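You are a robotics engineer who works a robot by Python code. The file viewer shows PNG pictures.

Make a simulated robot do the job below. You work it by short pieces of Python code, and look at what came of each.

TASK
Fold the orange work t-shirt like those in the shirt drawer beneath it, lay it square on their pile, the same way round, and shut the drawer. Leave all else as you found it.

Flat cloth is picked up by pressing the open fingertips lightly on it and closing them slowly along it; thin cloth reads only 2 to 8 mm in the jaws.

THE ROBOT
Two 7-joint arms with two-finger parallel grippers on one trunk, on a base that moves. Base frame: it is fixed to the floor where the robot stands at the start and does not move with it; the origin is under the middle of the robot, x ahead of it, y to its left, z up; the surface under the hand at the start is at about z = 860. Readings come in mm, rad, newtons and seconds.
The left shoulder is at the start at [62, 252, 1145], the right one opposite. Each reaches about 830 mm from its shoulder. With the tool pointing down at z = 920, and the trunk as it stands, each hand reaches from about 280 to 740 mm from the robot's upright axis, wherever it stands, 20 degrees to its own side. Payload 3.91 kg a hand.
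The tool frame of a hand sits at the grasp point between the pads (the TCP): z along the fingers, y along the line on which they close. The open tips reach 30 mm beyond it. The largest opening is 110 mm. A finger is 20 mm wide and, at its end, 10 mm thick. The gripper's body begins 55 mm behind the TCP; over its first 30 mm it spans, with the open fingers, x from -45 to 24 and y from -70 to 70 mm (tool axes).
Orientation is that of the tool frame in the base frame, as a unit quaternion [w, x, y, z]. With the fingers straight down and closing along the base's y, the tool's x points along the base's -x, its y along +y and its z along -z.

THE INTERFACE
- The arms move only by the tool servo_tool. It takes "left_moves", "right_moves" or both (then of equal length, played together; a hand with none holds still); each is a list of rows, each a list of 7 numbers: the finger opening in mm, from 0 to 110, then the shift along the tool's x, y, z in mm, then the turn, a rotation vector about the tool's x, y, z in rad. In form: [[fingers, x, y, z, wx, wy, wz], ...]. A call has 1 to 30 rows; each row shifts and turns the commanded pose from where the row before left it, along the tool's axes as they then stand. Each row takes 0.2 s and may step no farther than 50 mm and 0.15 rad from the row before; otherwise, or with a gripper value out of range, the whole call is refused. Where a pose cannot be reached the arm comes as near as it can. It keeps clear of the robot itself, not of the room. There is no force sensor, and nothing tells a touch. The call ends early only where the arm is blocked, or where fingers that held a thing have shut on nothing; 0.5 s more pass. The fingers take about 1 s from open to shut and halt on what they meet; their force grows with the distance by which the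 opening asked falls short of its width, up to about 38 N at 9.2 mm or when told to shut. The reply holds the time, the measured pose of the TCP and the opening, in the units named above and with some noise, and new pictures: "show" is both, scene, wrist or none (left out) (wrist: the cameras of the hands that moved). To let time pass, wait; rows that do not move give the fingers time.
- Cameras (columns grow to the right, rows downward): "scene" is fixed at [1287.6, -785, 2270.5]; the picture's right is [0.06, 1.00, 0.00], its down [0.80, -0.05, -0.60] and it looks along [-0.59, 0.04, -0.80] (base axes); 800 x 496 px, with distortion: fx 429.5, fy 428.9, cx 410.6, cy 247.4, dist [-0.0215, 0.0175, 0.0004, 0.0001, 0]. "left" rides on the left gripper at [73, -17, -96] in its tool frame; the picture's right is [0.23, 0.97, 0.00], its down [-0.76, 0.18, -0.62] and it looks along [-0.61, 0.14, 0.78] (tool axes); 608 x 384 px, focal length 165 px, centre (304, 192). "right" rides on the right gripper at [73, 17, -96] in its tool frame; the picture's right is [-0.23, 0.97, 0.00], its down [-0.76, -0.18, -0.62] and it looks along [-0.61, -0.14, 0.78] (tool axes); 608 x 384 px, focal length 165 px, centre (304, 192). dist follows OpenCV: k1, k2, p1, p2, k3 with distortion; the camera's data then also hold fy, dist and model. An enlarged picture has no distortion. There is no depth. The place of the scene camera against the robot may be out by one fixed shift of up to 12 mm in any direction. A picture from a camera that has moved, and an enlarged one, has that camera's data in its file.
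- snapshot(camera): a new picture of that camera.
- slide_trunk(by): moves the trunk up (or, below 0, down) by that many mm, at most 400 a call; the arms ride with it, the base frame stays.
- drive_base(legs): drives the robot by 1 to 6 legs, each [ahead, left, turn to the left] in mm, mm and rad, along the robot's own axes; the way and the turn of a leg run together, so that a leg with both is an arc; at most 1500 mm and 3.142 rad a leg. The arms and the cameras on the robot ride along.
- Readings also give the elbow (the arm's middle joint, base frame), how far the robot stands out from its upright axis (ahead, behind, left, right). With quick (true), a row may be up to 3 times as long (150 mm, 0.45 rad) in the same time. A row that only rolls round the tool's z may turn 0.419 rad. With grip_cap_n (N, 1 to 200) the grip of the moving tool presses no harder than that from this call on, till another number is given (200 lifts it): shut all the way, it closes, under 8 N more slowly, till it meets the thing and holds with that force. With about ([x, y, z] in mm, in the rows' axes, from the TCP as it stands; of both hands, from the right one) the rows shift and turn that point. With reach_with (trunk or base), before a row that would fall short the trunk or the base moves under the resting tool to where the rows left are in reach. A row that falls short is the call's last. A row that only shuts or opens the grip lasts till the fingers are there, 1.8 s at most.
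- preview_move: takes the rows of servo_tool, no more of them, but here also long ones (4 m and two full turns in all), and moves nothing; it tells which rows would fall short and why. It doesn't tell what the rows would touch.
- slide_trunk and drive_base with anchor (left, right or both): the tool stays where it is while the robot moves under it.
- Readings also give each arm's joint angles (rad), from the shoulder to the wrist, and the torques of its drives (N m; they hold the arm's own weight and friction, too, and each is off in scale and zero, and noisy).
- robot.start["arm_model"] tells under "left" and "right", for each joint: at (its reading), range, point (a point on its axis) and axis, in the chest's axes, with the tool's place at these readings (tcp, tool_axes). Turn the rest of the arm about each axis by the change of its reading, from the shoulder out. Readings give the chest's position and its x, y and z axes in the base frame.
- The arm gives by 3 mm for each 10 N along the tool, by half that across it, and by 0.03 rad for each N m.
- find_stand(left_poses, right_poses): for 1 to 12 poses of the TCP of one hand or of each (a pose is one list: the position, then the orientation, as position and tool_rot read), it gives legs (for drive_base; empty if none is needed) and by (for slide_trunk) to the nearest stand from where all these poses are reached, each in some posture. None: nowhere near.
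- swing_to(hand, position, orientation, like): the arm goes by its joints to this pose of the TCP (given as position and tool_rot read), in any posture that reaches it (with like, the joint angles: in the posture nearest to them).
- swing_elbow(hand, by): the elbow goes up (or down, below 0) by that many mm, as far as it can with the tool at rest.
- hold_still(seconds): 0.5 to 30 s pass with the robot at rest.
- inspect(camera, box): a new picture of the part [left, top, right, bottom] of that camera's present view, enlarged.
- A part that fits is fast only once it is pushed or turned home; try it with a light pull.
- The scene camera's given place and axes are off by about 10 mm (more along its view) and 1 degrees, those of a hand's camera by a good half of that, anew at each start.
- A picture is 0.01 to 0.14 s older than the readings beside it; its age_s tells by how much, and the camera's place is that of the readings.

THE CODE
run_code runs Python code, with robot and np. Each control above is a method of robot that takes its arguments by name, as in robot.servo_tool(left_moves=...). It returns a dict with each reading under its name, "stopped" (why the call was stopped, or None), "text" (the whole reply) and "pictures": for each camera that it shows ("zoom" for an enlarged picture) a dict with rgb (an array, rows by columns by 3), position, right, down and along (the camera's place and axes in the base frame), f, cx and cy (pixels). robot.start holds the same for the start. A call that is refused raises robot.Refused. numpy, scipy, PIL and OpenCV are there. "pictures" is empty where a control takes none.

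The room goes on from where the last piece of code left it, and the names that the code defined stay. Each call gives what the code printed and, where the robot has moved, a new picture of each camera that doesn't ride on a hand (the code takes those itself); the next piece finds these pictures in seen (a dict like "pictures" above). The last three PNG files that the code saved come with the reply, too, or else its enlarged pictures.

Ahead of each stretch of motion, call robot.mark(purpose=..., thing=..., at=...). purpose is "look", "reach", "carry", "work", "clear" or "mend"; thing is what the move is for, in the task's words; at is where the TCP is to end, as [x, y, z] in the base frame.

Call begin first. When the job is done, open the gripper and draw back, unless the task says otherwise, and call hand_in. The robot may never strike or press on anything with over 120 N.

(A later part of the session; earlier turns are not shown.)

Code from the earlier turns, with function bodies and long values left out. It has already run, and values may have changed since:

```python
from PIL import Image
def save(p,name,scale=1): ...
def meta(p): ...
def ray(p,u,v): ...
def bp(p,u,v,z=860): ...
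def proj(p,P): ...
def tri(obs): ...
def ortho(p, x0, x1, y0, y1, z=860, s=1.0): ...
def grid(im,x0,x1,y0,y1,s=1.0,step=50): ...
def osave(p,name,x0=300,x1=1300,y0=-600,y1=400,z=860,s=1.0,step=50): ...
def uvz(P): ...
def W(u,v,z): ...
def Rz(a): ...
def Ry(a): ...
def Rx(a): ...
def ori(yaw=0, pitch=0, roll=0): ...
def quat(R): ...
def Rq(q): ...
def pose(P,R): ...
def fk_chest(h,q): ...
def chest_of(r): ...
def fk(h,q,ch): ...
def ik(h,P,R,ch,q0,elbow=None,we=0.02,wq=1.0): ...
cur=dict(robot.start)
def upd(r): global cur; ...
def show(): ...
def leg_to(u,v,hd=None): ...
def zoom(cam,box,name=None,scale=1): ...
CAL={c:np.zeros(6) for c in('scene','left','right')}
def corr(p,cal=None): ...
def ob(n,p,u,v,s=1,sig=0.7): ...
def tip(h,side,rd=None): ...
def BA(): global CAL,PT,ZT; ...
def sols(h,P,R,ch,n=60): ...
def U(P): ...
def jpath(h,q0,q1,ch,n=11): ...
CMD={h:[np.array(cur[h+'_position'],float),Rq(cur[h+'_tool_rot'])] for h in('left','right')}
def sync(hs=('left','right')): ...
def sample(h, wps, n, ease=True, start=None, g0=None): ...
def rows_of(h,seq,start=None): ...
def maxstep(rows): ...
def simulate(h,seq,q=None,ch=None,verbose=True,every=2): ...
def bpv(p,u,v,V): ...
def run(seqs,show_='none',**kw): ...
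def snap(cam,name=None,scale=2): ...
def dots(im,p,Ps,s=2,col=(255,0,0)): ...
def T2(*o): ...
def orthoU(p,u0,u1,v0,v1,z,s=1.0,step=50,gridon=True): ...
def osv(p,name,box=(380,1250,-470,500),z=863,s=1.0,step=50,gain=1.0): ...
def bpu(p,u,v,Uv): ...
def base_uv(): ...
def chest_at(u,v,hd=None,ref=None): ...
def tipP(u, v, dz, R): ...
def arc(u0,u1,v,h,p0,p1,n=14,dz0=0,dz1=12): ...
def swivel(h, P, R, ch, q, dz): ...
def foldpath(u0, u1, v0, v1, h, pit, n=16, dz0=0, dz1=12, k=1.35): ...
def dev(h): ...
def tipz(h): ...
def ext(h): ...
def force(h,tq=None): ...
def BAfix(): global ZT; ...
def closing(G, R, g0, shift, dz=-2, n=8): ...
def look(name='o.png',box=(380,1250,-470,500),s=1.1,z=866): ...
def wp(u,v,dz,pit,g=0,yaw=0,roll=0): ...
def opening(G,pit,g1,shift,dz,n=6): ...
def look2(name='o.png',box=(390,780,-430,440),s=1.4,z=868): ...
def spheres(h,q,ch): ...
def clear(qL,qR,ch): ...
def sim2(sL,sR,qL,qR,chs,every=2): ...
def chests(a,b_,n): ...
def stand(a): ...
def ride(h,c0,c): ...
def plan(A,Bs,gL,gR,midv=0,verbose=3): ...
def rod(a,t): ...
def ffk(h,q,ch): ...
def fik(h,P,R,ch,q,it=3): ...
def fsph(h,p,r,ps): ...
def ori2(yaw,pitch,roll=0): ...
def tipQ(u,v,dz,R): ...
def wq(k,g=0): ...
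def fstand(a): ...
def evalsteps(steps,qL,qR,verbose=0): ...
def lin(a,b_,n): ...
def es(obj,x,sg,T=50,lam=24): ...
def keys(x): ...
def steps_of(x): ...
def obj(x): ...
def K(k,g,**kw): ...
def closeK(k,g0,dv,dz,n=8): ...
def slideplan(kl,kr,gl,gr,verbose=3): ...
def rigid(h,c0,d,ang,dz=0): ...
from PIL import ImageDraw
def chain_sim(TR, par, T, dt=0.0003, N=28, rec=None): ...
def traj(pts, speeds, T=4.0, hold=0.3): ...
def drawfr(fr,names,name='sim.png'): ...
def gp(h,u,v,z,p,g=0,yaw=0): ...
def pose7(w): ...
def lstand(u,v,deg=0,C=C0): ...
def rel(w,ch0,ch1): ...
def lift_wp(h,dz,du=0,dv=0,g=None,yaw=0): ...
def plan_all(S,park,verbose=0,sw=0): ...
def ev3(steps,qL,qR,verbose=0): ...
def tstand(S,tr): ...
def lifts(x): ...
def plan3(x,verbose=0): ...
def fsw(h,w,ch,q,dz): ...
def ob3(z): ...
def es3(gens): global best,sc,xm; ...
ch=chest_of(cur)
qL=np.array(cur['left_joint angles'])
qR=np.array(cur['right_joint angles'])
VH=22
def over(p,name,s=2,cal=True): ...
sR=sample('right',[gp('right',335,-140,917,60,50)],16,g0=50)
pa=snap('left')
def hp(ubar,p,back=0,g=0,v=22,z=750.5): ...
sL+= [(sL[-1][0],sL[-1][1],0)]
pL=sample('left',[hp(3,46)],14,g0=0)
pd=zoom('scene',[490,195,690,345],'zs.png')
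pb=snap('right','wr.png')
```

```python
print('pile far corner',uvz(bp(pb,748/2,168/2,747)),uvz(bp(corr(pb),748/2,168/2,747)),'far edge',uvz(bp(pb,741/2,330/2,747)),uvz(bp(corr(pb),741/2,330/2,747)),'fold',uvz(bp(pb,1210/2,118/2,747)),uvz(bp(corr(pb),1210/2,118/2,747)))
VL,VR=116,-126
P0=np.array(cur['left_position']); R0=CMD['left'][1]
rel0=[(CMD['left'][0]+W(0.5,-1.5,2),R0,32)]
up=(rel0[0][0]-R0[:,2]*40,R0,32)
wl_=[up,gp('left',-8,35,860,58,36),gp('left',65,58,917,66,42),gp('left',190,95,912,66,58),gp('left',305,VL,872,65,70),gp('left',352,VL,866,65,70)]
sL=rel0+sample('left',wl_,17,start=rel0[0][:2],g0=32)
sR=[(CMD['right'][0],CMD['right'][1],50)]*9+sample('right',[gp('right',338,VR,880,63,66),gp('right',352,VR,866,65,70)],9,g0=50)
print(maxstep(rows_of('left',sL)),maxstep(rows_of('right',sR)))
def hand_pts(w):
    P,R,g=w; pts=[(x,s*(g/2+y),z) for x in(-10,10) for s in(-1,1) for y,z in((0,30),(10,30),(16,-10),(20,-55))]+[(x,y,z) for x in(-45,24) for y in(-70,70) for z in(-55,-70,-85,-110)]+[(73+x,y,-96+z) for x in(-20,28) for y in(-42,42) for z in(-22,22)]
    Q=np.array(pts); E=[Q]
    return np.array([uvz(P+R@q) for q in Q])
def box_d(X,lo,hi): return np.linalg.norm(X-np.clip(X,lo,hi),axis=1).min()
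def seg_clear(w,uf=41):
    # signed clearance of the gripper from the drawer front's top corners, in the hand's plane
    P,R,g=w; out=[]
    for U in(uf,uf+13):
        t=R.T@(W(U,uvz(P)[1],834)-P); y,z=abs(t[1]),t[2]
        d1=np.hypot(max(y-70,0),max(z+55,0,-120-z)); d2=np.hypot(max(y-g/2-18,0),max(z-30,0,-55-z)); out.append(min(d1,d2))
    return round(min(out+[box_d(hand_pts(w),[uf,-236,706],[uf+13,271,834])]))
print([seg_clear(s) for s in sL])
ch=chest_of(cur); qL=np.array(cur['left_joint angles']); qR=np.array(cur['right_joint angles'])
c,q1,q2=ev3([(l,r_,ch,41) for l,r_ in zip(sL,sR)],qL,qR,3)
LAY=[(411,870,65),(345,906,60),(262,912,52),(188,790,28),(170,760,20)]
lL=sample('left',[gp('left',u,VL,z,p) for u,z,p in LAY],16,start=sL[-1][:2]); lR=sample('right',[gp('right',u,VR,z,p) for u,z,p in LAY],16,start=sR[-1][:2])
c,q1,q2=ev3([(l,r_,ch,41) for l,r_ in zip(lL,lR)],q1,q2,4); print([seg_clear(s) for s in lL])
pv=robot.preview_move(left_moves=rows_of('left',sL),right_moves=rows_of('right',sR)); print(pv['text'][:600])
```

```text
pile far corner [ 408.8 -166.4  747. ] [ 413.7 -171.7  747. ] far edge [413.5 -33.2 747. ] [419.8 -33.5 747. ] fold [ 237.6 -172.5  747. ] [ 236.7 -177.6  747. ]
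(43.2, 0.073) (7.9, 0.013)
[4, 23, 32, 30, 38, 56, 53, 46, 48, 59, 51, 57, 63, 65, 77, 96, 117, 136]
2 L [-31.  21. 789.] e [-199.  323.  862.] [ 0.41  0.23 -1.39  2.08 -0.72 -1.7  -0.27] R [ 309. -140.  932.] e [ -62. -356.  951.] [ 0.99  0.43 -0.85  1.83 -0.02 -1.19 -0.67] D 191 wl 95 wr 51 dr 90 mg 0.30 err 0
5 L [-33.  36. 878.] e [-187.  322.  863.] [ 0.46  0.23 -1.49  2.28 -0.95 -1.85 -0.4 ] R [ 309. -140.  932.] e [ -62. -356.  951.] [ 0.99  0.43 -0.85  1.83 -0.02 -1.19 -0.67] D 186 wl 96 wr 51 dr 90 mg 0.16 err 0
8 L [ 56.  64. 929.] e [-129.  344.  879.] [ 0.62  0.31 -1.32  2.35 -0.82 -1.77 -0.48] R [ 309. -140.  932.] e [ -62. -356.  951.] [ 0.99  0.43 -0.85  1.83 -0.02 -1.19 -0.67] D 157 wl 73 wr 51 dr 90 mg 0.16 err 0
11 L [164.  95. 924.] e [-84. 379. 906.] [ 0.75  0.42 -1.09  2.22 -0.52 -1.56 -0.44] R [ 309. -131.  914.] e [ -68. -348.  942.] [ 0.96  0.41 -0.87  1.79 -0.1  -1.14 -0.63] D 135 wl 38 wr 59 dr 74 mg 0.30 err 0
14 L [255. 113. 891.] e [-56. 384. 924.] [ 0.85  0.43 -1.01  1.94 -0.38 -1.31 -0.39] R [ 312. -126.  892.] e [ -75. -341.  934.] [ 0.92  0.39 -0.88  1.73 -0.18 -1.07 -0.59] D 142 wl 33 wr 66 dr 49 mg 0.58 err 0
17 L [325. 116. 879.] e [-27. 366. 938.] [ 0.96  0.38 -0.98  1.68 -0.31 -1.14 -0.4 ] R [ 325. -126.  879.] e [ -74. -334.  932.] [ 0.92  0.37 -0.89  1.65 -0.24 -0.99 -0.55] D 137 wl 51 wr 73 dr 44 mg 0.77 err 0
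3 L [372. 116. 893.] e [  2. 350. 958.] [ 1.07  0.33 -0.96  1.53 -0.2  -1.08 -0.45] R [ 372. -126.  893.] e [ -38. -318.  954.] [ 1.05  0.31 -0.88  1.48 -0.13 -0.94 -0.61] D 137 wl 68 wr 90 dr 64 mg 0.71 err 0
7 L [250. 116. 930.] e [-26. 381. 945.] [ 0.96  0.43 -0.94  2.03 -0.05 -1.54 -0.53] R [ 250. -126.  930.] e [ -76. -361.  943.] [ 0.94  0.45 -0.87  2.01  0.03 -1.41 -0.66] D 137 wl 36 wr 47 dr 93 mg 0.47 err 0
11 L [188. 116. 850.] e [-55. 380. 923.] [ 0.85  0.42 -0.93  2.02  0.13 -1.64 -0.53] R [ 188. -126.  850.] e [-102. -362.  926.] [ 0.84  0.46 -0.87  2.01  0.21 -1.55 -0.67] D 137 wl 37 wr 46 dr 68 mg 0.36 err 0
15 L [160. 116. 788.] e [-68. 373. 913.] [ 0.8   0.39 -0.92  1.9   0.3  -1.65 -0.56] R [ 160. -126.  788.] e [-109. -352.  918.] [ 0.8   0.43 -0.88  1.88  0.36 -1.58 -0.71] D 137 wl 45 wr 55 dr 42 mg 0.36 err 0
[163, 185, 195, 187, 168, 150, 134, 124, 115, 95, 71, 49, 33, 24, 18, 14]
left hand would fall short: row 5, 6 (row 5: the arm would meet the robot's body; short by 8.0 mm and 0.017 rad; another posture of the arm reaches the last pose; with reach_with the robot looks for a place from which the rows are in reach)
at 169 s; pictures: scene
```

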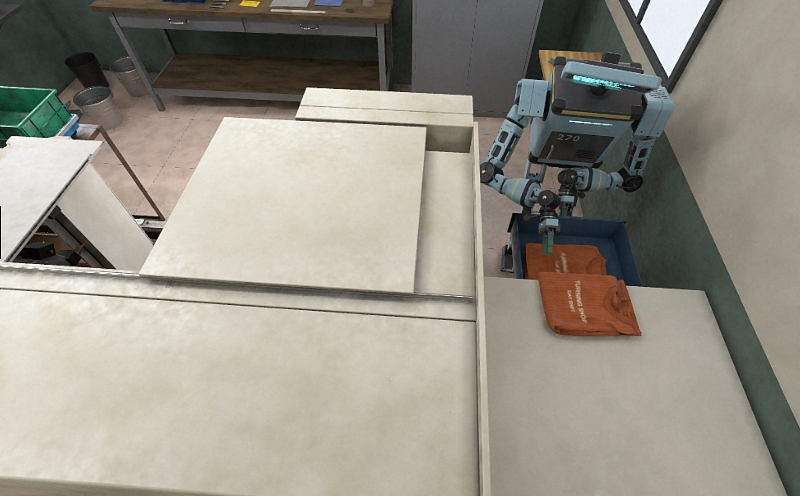

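```python
rel0=[(CMD['left'][0]+W(0.5,-1.5,2),R0,26)]
up=(rel0[0][0]-R0[:,2]*30+W(3,0,2),R0,26)
wl_=[up,gp('left',8,38,850,51,30),gp('left',65,60,908,62,38),gp('left',190,90,910,66,56),gp('left',305,VL-2,872,65,70),gp('left',352,VL,866,65,70)]
sL=rel0+sample('left',wl_,17,start=rel0[0][:2],g0=26)
print([seg_clear(s) for s in sL]); print([uvz(s[0]).round() for s in sL[:8]])
c,q1,q2=ev3([(l,r_,ch,41) for l,r_ in zip(sL,sR)],qL,qR,3)
pv=robot.preview_move(left_moves=rows_of('left',sL),right_moves=rows_of('right',sR)); print(pv['text'][:600])
```

```text
[6, 21, 24, 21, 24, 38, 38, 41, 45, 53, 48, 58, 64, 66, 79, 98, 118, 136]
[array([ -2.,  20., 758.]), array([-18.,  20., 772.]), array([-21.,  22., 792.]), array([-20.,  27., 818.]), array([-18.,  33., 848.]), array([-14.,  40., 875.]), array([  6.,  49., 904.]), array([ 36.,  59., 922.])]
2 L [-21.  22. 792.] e [-193.  323.  862.] [ 0.43  0.23 -1.37  2.08 -0.7  -1.7  -0.28] R [ 309. -140.  932.] e [ -62. -356.  951.] [ 0.99  0.43 -0.85  1.83 -0.02 -1.19 -0.67] D 186 wl 95 wr 51 dr 90 mg 0.31 err 0
5 L [-14.  40. 875.] e [-177.  320.  864.] [ 0.48  0.23 -1.39  2.3  -0.78 -1.86 -0.44] R [ 309. -140.  932.] e [ -62. -356.  951.] [ 0.99  0.43 -0.85  1.83 -0.02 -1.19 -0.67] D 175 wl 97 wr 51 dr 90 mg 0.14 err 0
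8 L [ 67.  68. 922.] e [-125.  348.  881.] [ 0.63  0.32 -1.27  2.35 -0.73 -1.77 -0.48] R [ 309. -140.  932.] e [ -62. -356.  951.] [ 0.99  0.43 -0.85  1.83 -0.02 -1.19 -0.67] D 153 wl 69 wr 51 dr 90 mg 0.17 err 0
11 L [173.  92. 922.] e [-81. 376. 907.] [ 0.76  0.41 -1.09  2.19 -0.51 -1.54 -0.44] R [ 309. -131.  914.] e [ -68. -348.  942.] [ 0.96  0.41 -0.87  1.79 -0.1  -1.14 -0.63] D 131 wl 42 wr 59 dr 74 mg 0.33 err 0
14 L [259. 111. 890.] e [-55. 382. 924.] [ 0.85  0.43 -1.01  1.92 -0.38 -1.3  -0.4 ] R [ 312. -126.  892.] e [ -75. -341.  934.] [ 0.92  0.39 -0.88  1.73 -0.18 -1.07 -0.59] D 139 wl 36 wr 66 dr 48 mg 0.59 err 0
17 L [325. 116. 879.] e [-27. 366. 938.] [ 0.95  0.38 -0.98  1.68 -0.31 -1.14 -0.4 ] R [ 325. -126.  879.] e [ -74. -334.  932.] [ 0.92  0.37 -0.89  1.65 -0.24 -0.99 -0.55] D 137 wl 51 wr 73 dr 44 mg 0.77 err 0
every row is in reach
at 169 s; pictures: scene
```

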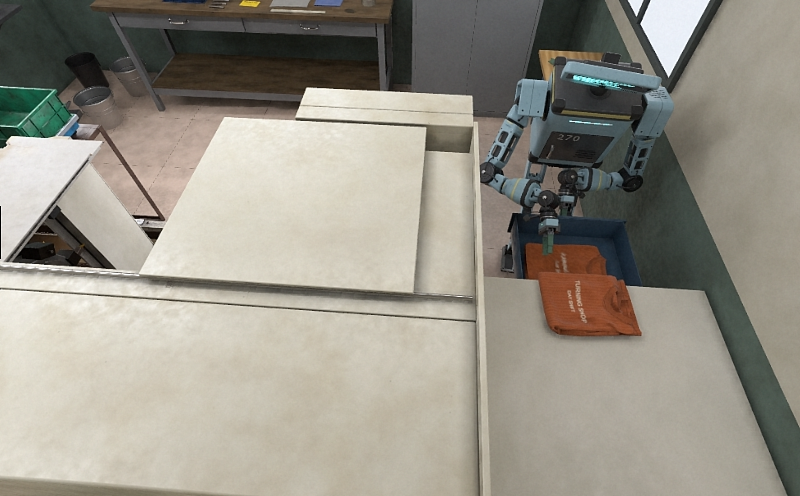

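```python
Pc,Rc=CMD['left']
rel0=[(Pc,Rc,27),(Pc+W(0.5,-1,2)-Rc[:,2]*30,Rc,27)]
wl_=[(rel0[1][0]+W(0,3,25),Rc,27),gp('left',8,38,850,51,30),gp('left',65,60,908,62,38),gp('left',190,90,910,66,56),gp('left',305,VL-2,872,65,70),gp('left',352,VL,866,65,70)]
sL=rel0+sample('left',wl_,16,start=rel0[1][:2],g0=27)
print([seg_clear(s) for s in sL],maxstep(rows_of('left',sL))); print([uvz(s[0]).round() for s in sL[:6]])
pv=robot.preview_move(left_moves=rows_of('left',sL),right_moves=rows_of('right',sR)); print(pv['text'][:300])
assert pv['text'].startswith('every row') and min([seg_clear(s) for s in sL[1:]])>15
robot.mark(purpose='reach',thing='folded orange t-shirt',at=[float(x) for x in sL[-1][0]])
r=run({'left':sL,'right':sR}); show(); print(dev('left'),dev('right'))
def over2(p,name,s=2,box=None):
    im=Image.fromarray(np.asarray(p['rgb']).astype(np.uint8)).resize((p['rgb'].shape[1]*s,p['rgb'].shape[0]*s),Image.BICUBIC); D=ImageDraw.Draw(im)
    for pc,col in((corr(p),'cyan'),(p,'yellow')):
        for z in(861,836):
            for v0,v1 in((170,470),(-440,-175)):
                Pp=np.array([W(416,v,z) for v in np.linspace(v0,v1,30)]); ok=((Pp-pc['position'])@pc['along'])>20
                if ok.sum()>1: D.line([tuple(x) for x in proj(pc,Pp[ok])*s],fill=col,width=1)
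    im.save(name)
pa=snap('left'); pb=snap('right'); over2(pa,'wl.png'); over2(pb,'wr.png')
pd=zoom('scene',[490,195,690,345],'zs.png')
```

```text
[6, 27, 27, 23, 25, 38, 38, 41, 43, 55, 48, 57, 64, 66, 78, 98, 118, 136] (37.9, 0.082)
[array([ -3.,  22., 756.]), array([-24.,  21., 779.]), array([-24.,  23., 798.]), array([-23.,  27., 821.]), array([-20.,  33., 848.]), array([-14.,  39., 874.])]
every row is in reach
left tcp [324.1 116.2 877.5] elbow [-47.3 348.7 917.9] grip 70.6 q [0.859, 0.316, -0.843, 1.684, -0.354, -1.1, -0.515]
right tcp [ 324.1 -126.3  877.3] elbow [ -74.7 -333.3  930.9] grip 71.1 q [0.916, 0.367, -0.883, 1.649, -0.243, -0.984, -0.55]
base [-285.1   29.6    0. ] -10.599719209920229 chest [-257.4   27.  1199.2] [0.9197, -0.1745, -0.3518] trunk [-450.0, 65.0] out [660.0, 280.0, 410.0, 430.0] stopped None t 174.2
[-0.7  0.2 -1.2] [-0.7 -0.3 -1.4]
at 174 s; pictures: scene, wl.png, wr.png, zs.png
```

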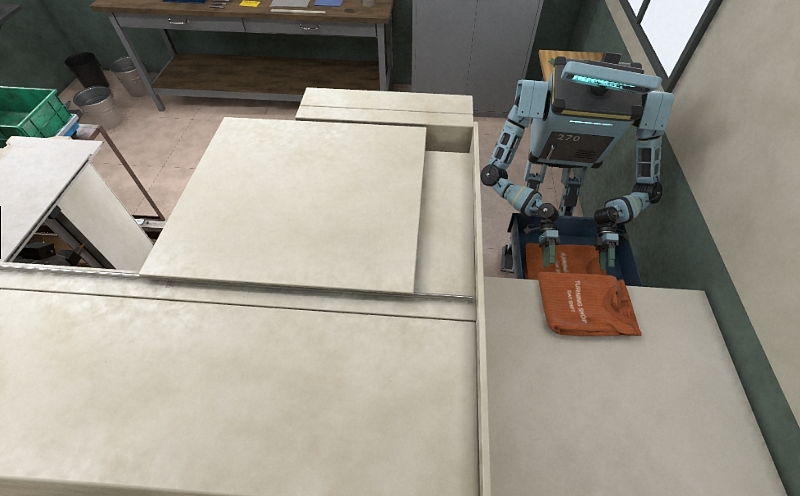

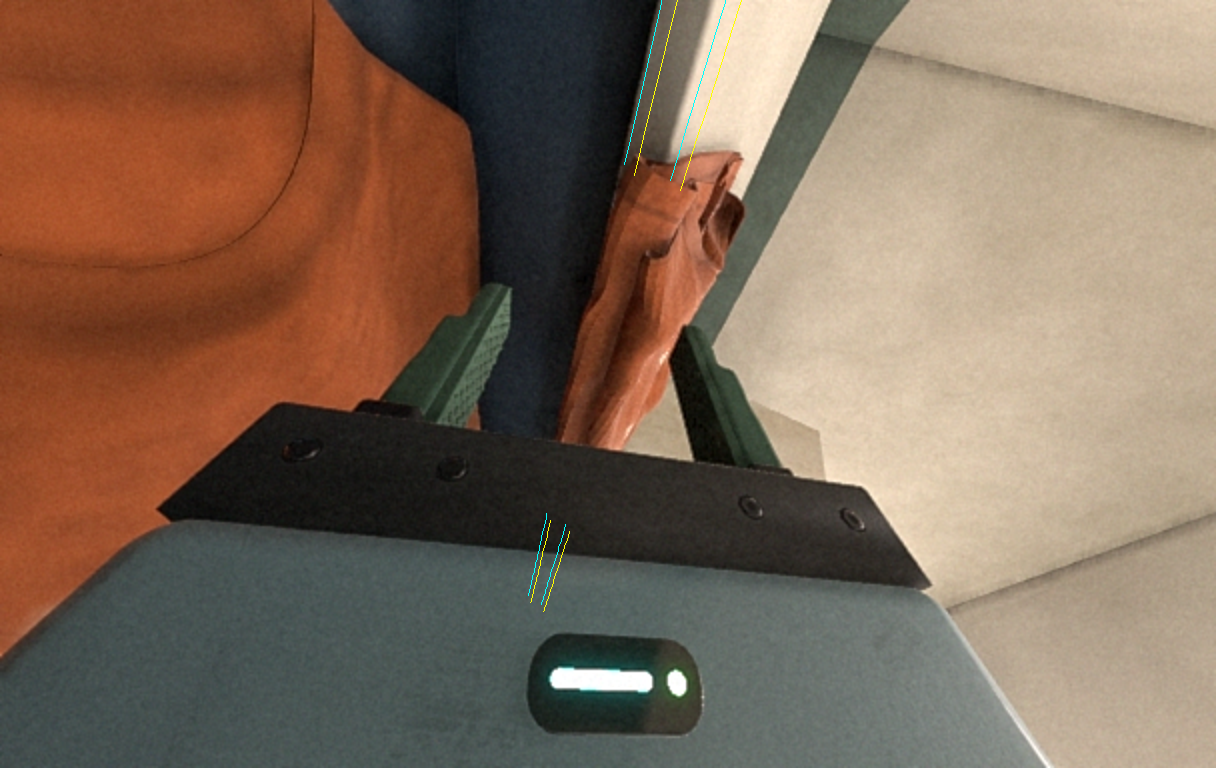

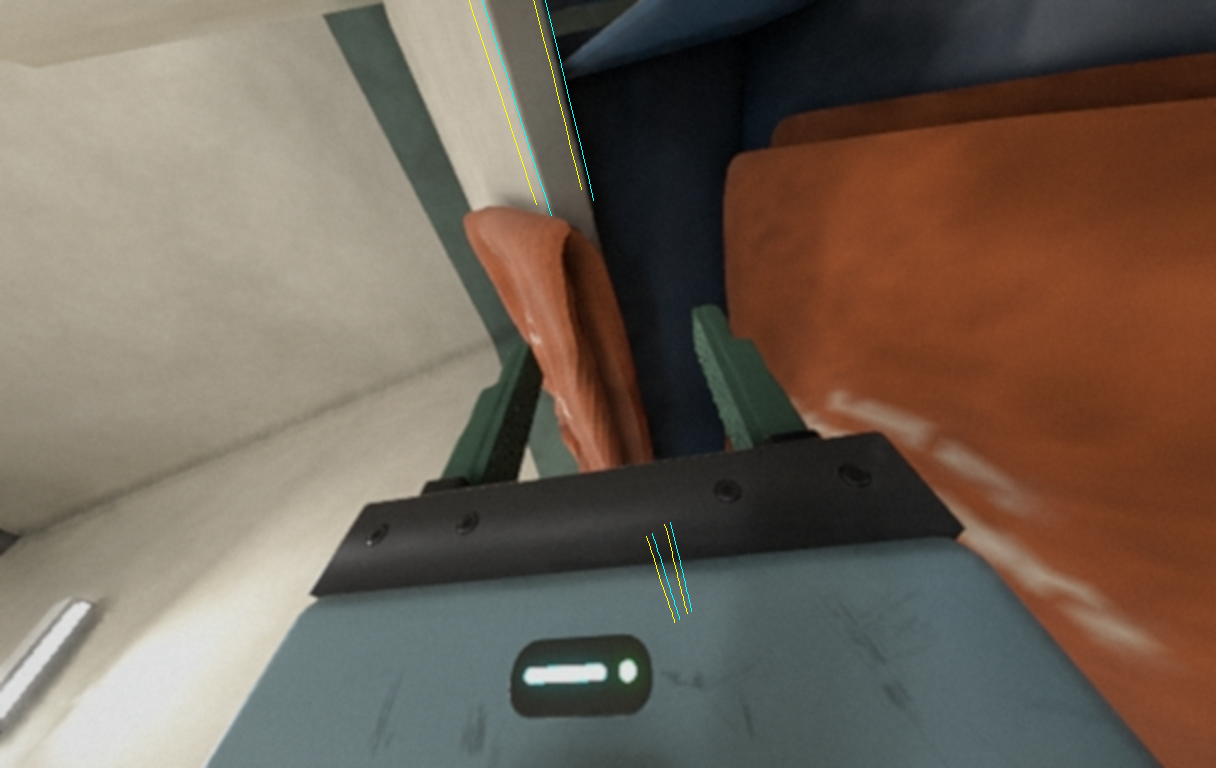

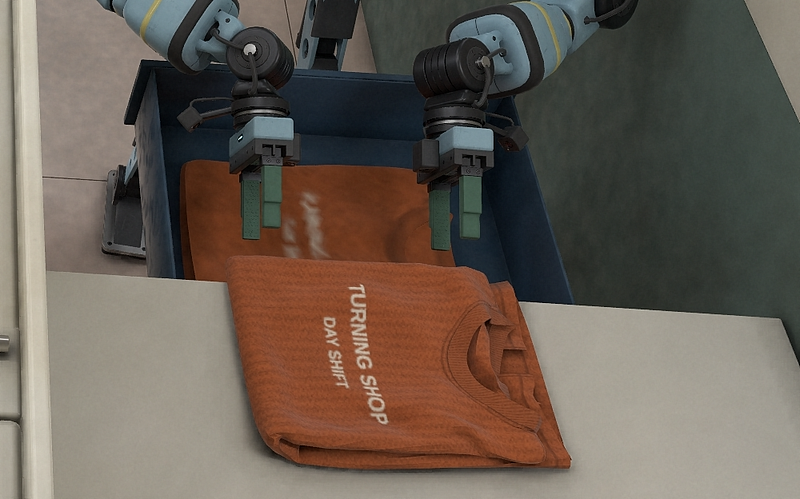

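```python
for nm,p_,pxs in(('L bottom',pa,((627,168),(607,230),(592,295),(580,325),(570,380))),('L top edge',pa,((645,255),(632,310),(612,350),(595,400))),('R bottom',pb,((600,255),(620,310),(635,370))),('R top edge',pb,((568,235),(570,290),(585,350)))):
    print(nm,[bpu(p_,x/2,y/2,386) for x,y in pxs])
for h in('left','right'):
    P=np.array(cur[h+'_position']); R=Rq(cur[h+'_tool_rot']); g=cur[h+'_grip_width']
    print(h,[uvz(P+30*R[:,2]+s*g/2*R[:,1]) for s in(1,-1)],[proj(corr(pd),(P+30*R[:,2]+s*(g/2+5)*R[:,1])[None])[0].round() for s in(1,-1)])
```

```text
L bottom [array([386. , 172. , 848.8]), array([386. , 145.9, 845.9]), array([386. , 112.2, 845.4]), array([386. ,  92. , 842.1]), array([386. ,  50.8, 842.9])]
L top edge [array([386. , 141.5, 867.2]), array([386. , 113.3, 869. ]), array([386. ,  85.6, 864.6]), array([386. ,  44.8, 863. ])]
R bottom [array([ 386. , -156.1,  850.4]), array([ 386. , -123.9,  846.9]), array([386. , -81. , 846.4])]
R top edge [array([ 386. , -170. ,  863.3]), array([ 386. , -145.4,  870.5]), array([ 386. , -109.7,  873.1])]
left [array([366.2, 116.2, 896.9]), array([336.5, 116.1, 832.9])] [array([475., 245.]), array([446., 257.])]
right [array([ 336.2, -126.2,  832.4]), array([ 366.3, -126.5,  896.8])] [array([247., 244.]), array([266., 232.])]
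at 174 s; pictures: none, as the robot has not moved
```

```python
seq={}
for h,V in(('left',VL),('right',VR)):
    s=sample(h,[gp(h,410,V,866,65,70)],4,g0=70)
    s+=[gp(h,411,V,867,65,48),gp(h,412,V,869,65,26),gp(h,412.5,V,870,65,8),gp(h,412.5,V,870,65,0)]
    seq[h]=s
robot.mark(purpose='reach',thing='folded orange t-shirt',at=[float(x) for x in seq['left'][-1][0]])
r=run(seq); show(); print(dev('left'),dev('right'))
pa=snap('left'); pb=snap('right'); over2(pa,'wl.png'); over2(pb,'wr.png')
pd=zoom('scene',[490,195,690,345],'zs.png')
```

```text
left tcp [384.8 115.9 881.7] elbow [-10.2 328.4 941.3] grip 8.3 q [0.995, 0.258, -0.84, 1.447, -0.291, -0.988, -0.525]
right tcp [ 385.3 -126.9  881.4] elbow [ -36.5 -308.2  952.1] grip 9.0 q [1.045, 0.279, -0.874, 1.393, -0.185, -0.866, -0.583]
base [-285.1   29.6    0. ] -10.599719209920229 chest [-257.4   27.  1199.3] [0.9197, -0.1745, -0.3517] trunk [-450.0, 65.0] out [710.0, 280.0, 390.0, 400.0] stopped None t 176.6
[-0.5 -0.1 -1. ] [-0.1 -0.9 -1.3]
at 177 s; pictures: scene, wl.png, wr.png, zs.png
```

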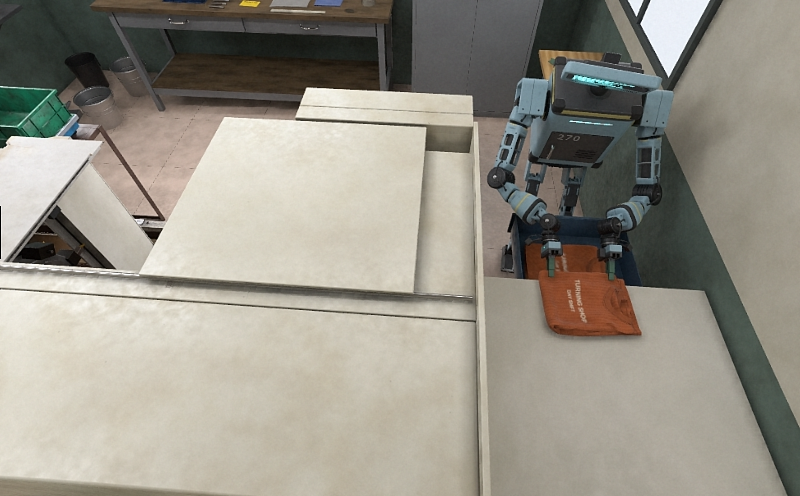

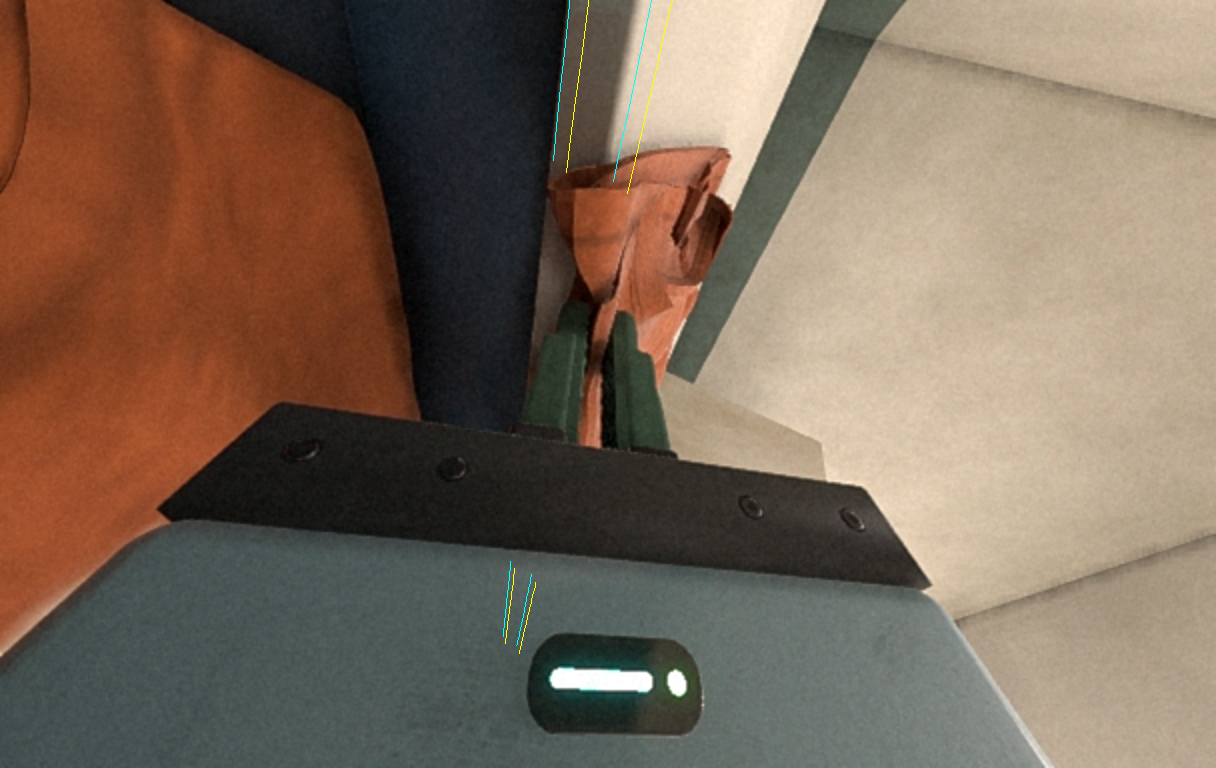

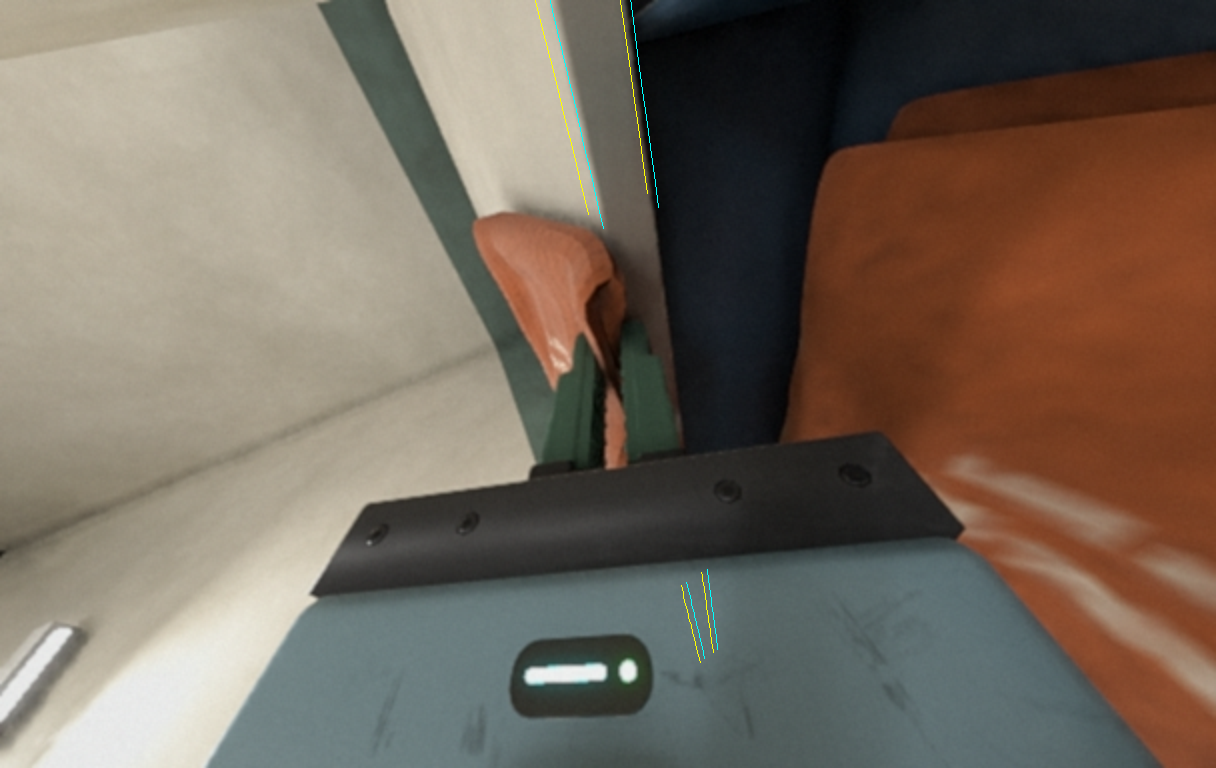

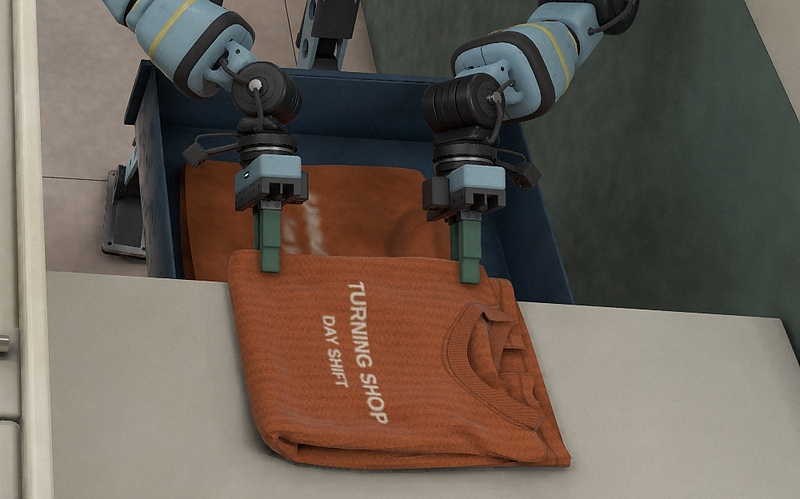

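```python
def both(wps,n,ease=True,g=0):
    # wps: (u,z,pitch,du_left,dv)
    return {'left':sample('left',[gp('left',u+dl,VL+dv+1,z,p,g) for u,z,p,dl,dv in wps],n,ease,g0=g),'right':sample('right',[gp('right',u,VR+dv-1,z,p,g) for u,z,p,dl,dv in wps],n,ease,g0=g)}
seq=both([(385,890,63,1,0),(335,906,60,3,0)],5)
robot.mark(purpose='carry',thing='folded orange t-shirt',at=[float(x) for x in gp('left',176,VL,760,20)[0]])
r=run(seq); show(); print(dev('left'),dev('right'))
pa=snap('left','wl.png'); pb=snap('right','wr.png')
pd=zoom('scene',[490,195,690,345],'zs.png')
```

```text
left tcp [310.9 117.5 919. ] elbow [-31.9 354.9 930. ] grip 8.1 q [0.918, 0.337, -0.826, 1.82, -0.188, -1.295, -0.621]
right tcp [ 308.7 -127.6  919.9] elbow [ -60.9 -346.7  947.1] grip 8.7 q [0.983, 0.403, -0.878, 1.794, -0.065, -1.189, -0.632]
base [-285.1   29.6    0. ] -10.599719209920229 chest [-257.4   26.8 1199.1] [0.9194, -0.1745, -0.3525] trunk [-450.0, 65.0] out [640.0, 280.0, 410.0, 440.0] stopped None t 178.1
[-1.2  0.5 -2. ] [-0.3 -0.6 -1.1]
at 178 s; pictures: scene, wl.png, wr.png, zs.png
```

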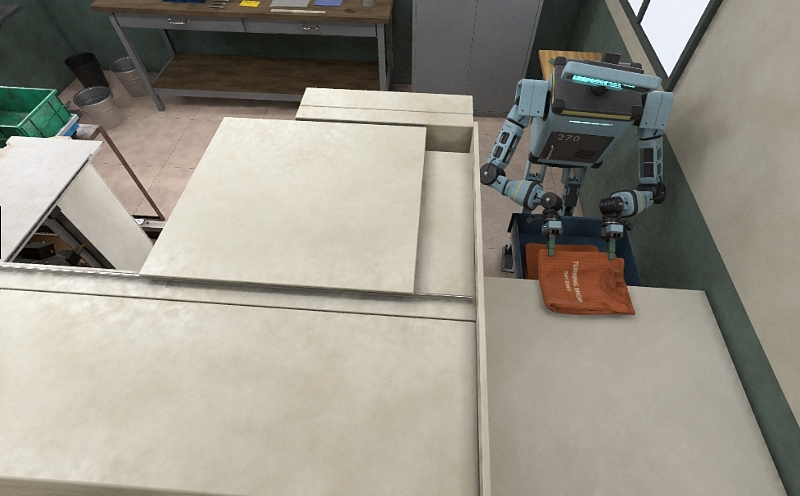

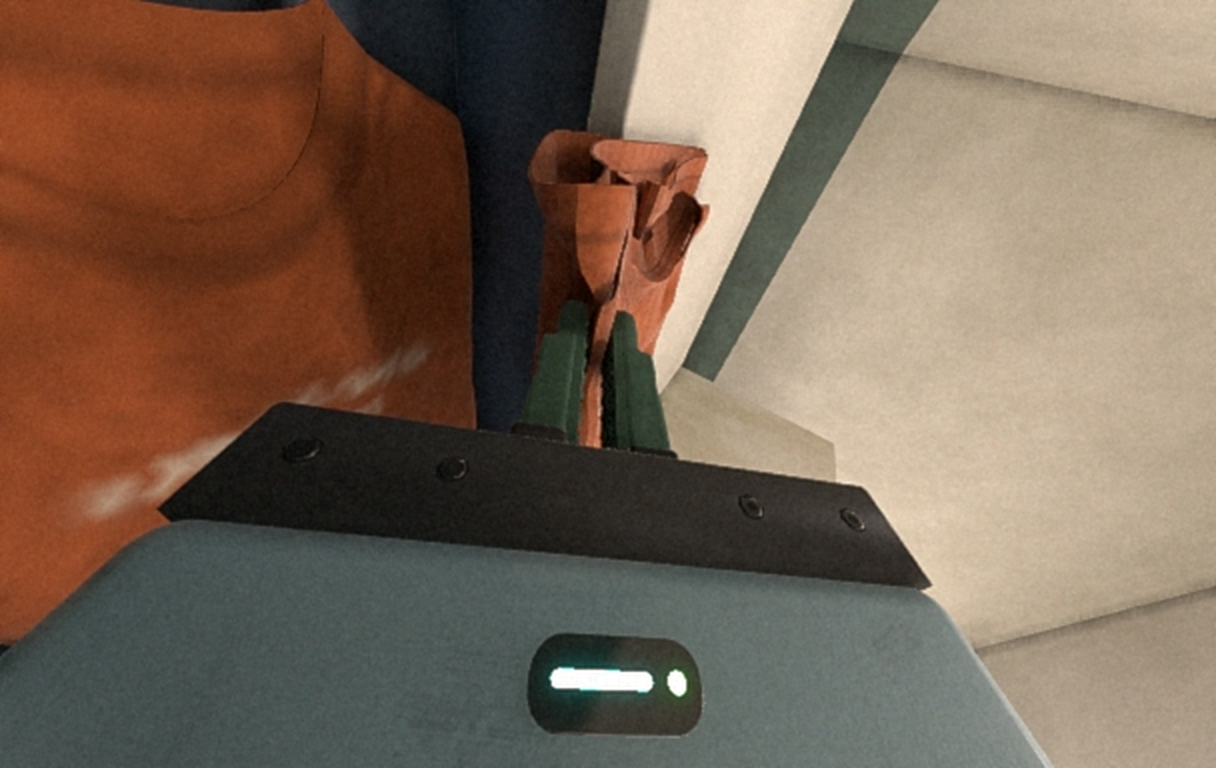

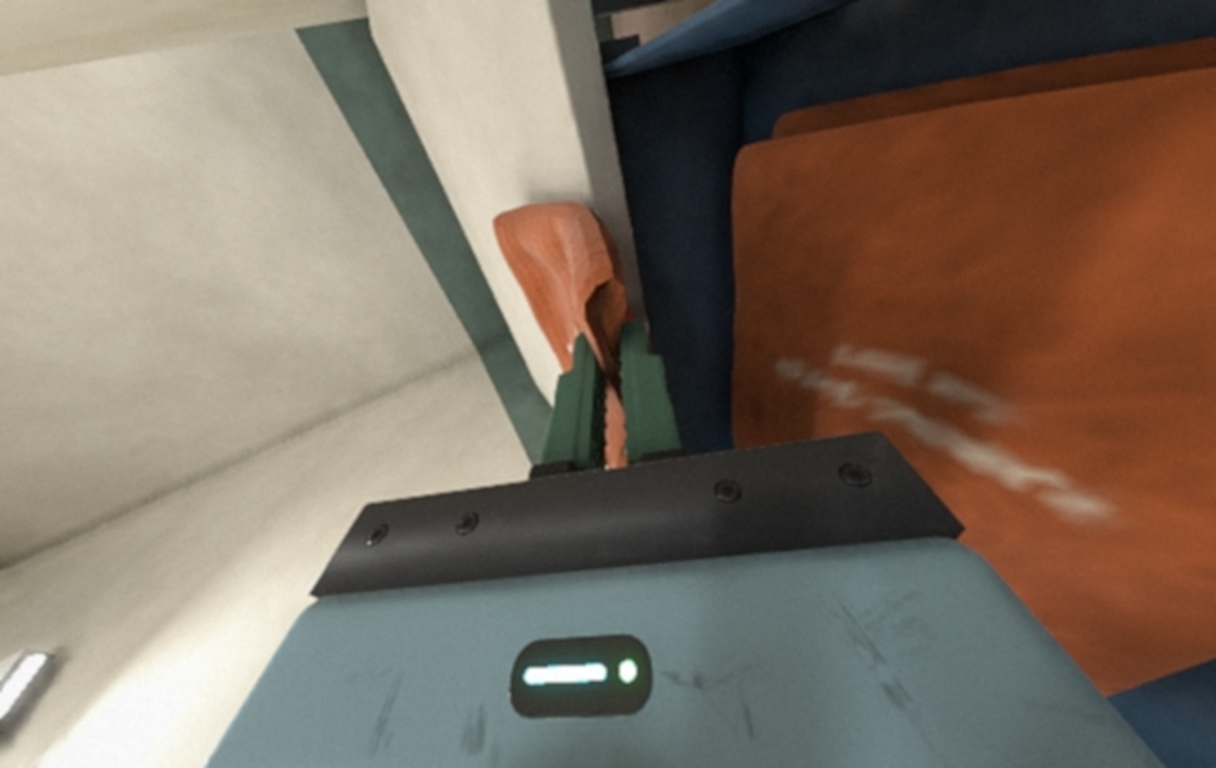

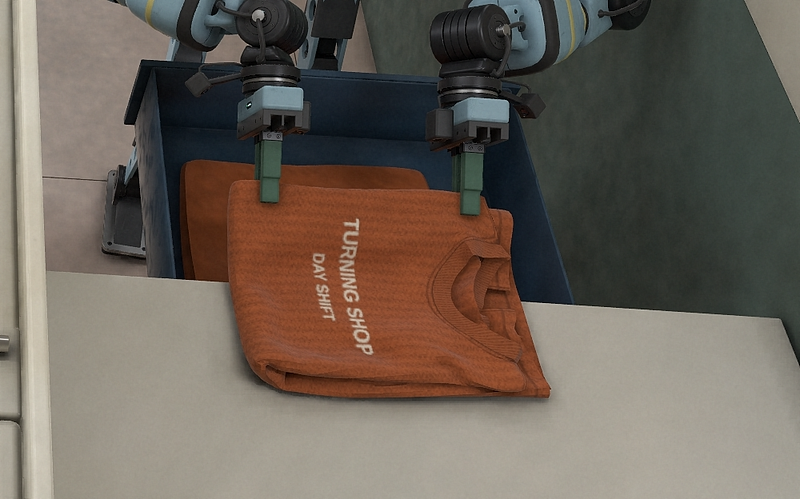

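```python
seq=both([(268,905,54,5,0),(225,850,41,6,0),(193,797,29,6.5,0)],10)
print([maxstep(rows_of(h,s)) for h,s in seq.items()],[seg_clear(s) for s in seq['left']])
r=run(seq); show(); print(dev('left'),dev('right'))
pa=snap('left','wl.png'); pb=snap('right','wr.png')
pd=zoom('scene',[490,195,690,345],'zs.png')
```

```text
[(24.5, 0.076), (25.0, 0.077)] [136, 126, 118, 112, 97, 79, 66, 55, 46, 39]
left tcp [184.  116.5 821.4] elbow [-82.3 354.3 899. ] grip 7.8 q [0.731, 0.323, -0.799, 1.95, 0.098, -1.646, -0.674]
right tcp [ 177.7 -127.1  822.2] elbow [-106.8 -358.9  923. ] grip 8.5 q [0.819, 0.449, -0.876, 1.955, 0.26, -1.553, -0.684]
base [-285.1   29.6    0. ] -10.599719209920229 chest [-257.5   26.7 1199.2] [0.9194, -0.1744, -0.3524] trunk [-450.0, 65.0] out [500.0, 280.0, 410.0, 450.0] stopped None t 180.7
[-0.9 -0.5 -1.8] [-0.7 -0.1 -1. ]
at 181 s; pictures: scene, wl.png, wr.png, zs.png
```

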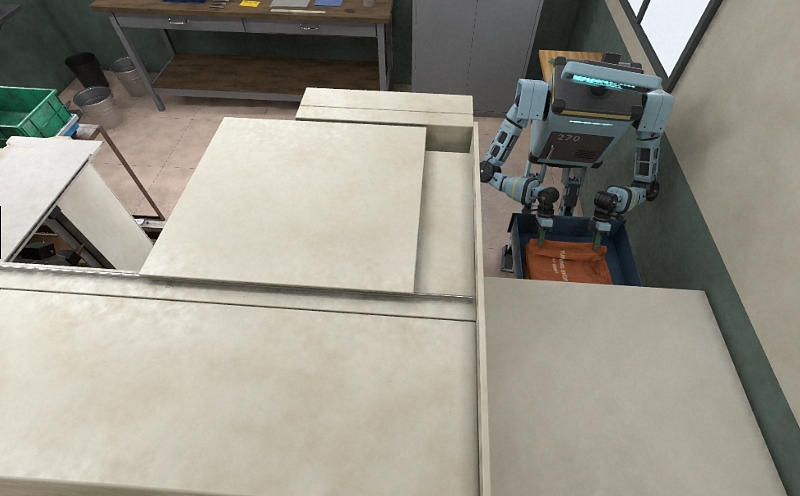

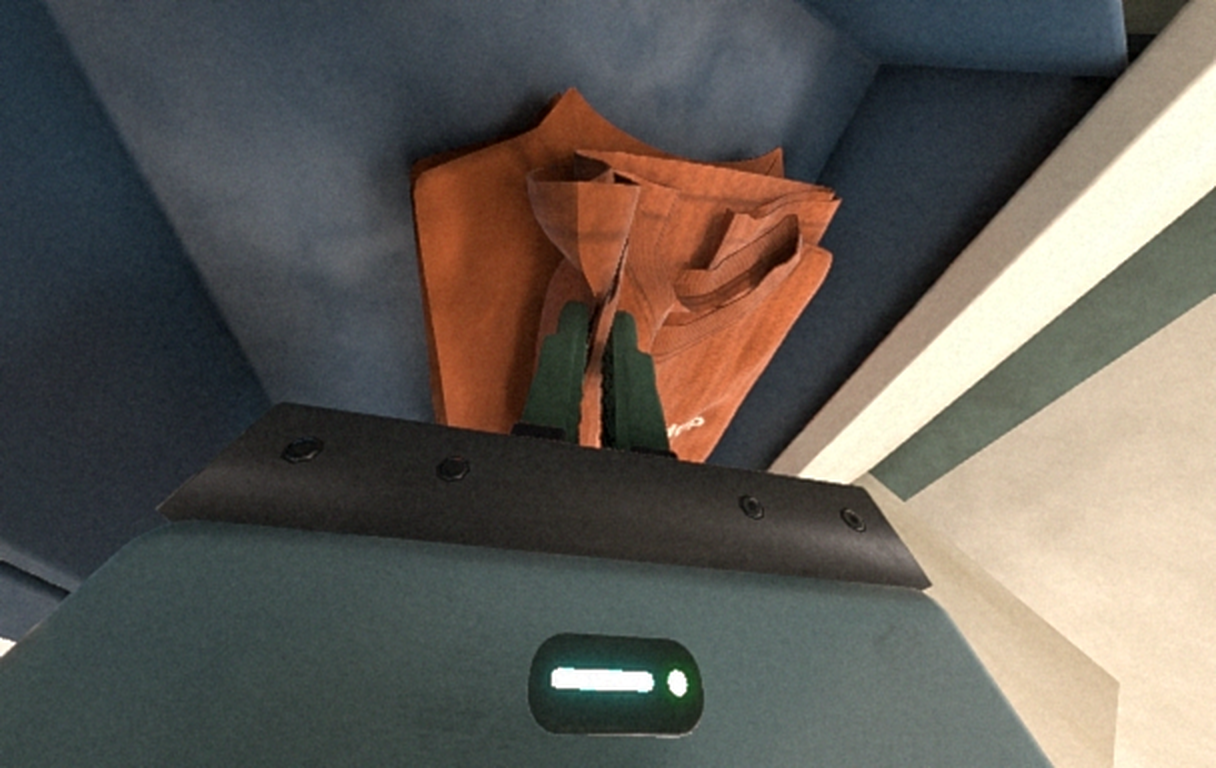

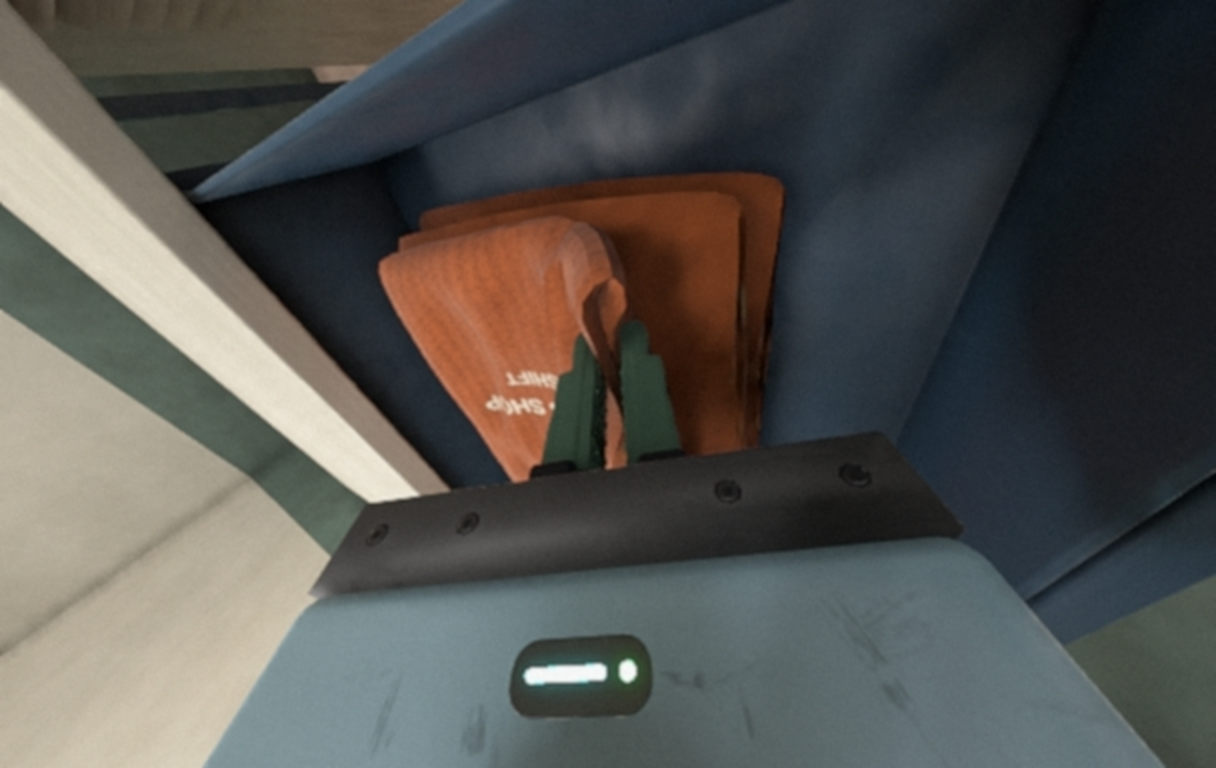

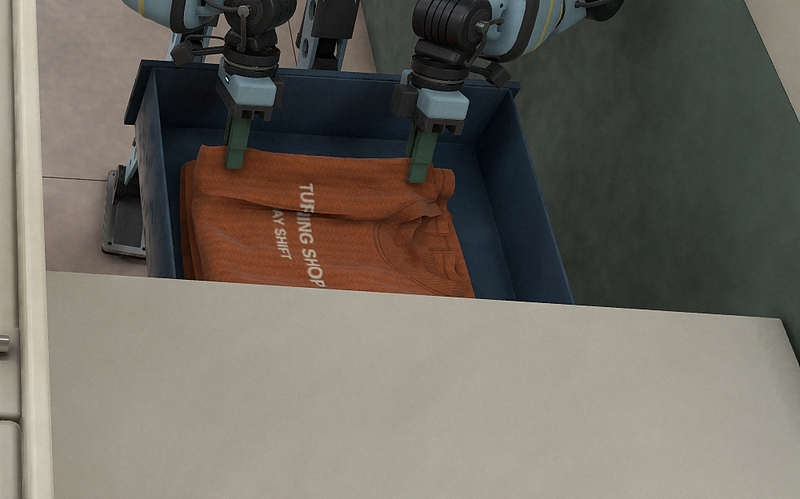

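```python
zl=zoom('left',[190,20,450,184],'zl.png',2); zr=zoom('right',[170,70,410,222],'zr.png',2)
B=lambda p_,x,y,z,s=2: uvz(bp(corr(p_),x/s,y/s,z))
print('R pile far corner',B(pb,400,238,747),'near corner',B(pb,738,196,747))
print('R shirt far corner',[B(pb,381,265,z) for z in(760,770,780)],'far edge',[B(pb,450,390,z) for z in(765,775)],'fold',[B(pb,470,235,z) for z in(760,770)],[B(pb,555,217,z) for z in(760,770)])
print('L pile neck tips',B(pa,572,88,747),B(pa,780,150,747),'near corner',B(pa,416,178,747))
print('L hem far',[B(pa,838,198,z) for z in(750,758)],'shoulder far',[B(pa,830,255,z) for z in(760,770)],'edge',[B(pa,750,385,z) for z in(765,775)],'hem mid',B(pa,600,150,752),B(pa,700,165,752))
osv(pd,'o1.png',(80,380,-230,250),760,2.4)
```

```text
R pile far corner [ 407.7 -175.6  747. ] near corner [ 149.8 -170.9  747. ]
R shirt far corner [array([ 435.1, -160.3,  760. ]), array([ 412.7, -163.4,  770. ]), array([ 390.3, -166.6,  780. ])] far edge [array([453.7, -20.2, 765. ]), array([429.2, -33.6, 775. ])] fold [array([ 305.7, -173.6,  760. ]), array([ 292.3, -175.8,  770. ])] [array([ 235.4, -176.3,  760. ]), array([ 226.9, -178.3,  770. ])]
L pile neck tips [194.4 192.7 747. ] [327.  195.5 747. ] near corner [138.2 154.8 747. ]
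L hem far [array([408.5, 180.8, 750. ]), array([393.5, 181.1, 758. ])] shoulder far [array([425.7, 144. , 760. ]), array([404.4, 147.1, 770. ])] edge [array([421. ,  11.6, 765. ]), array([399.3,  24.5, 775. ])] hem mid [208.2 176.1 752. ] [265.9 179.6 752. ]
at 181 s; pictures: zl.png, zr.png, o1.png
```

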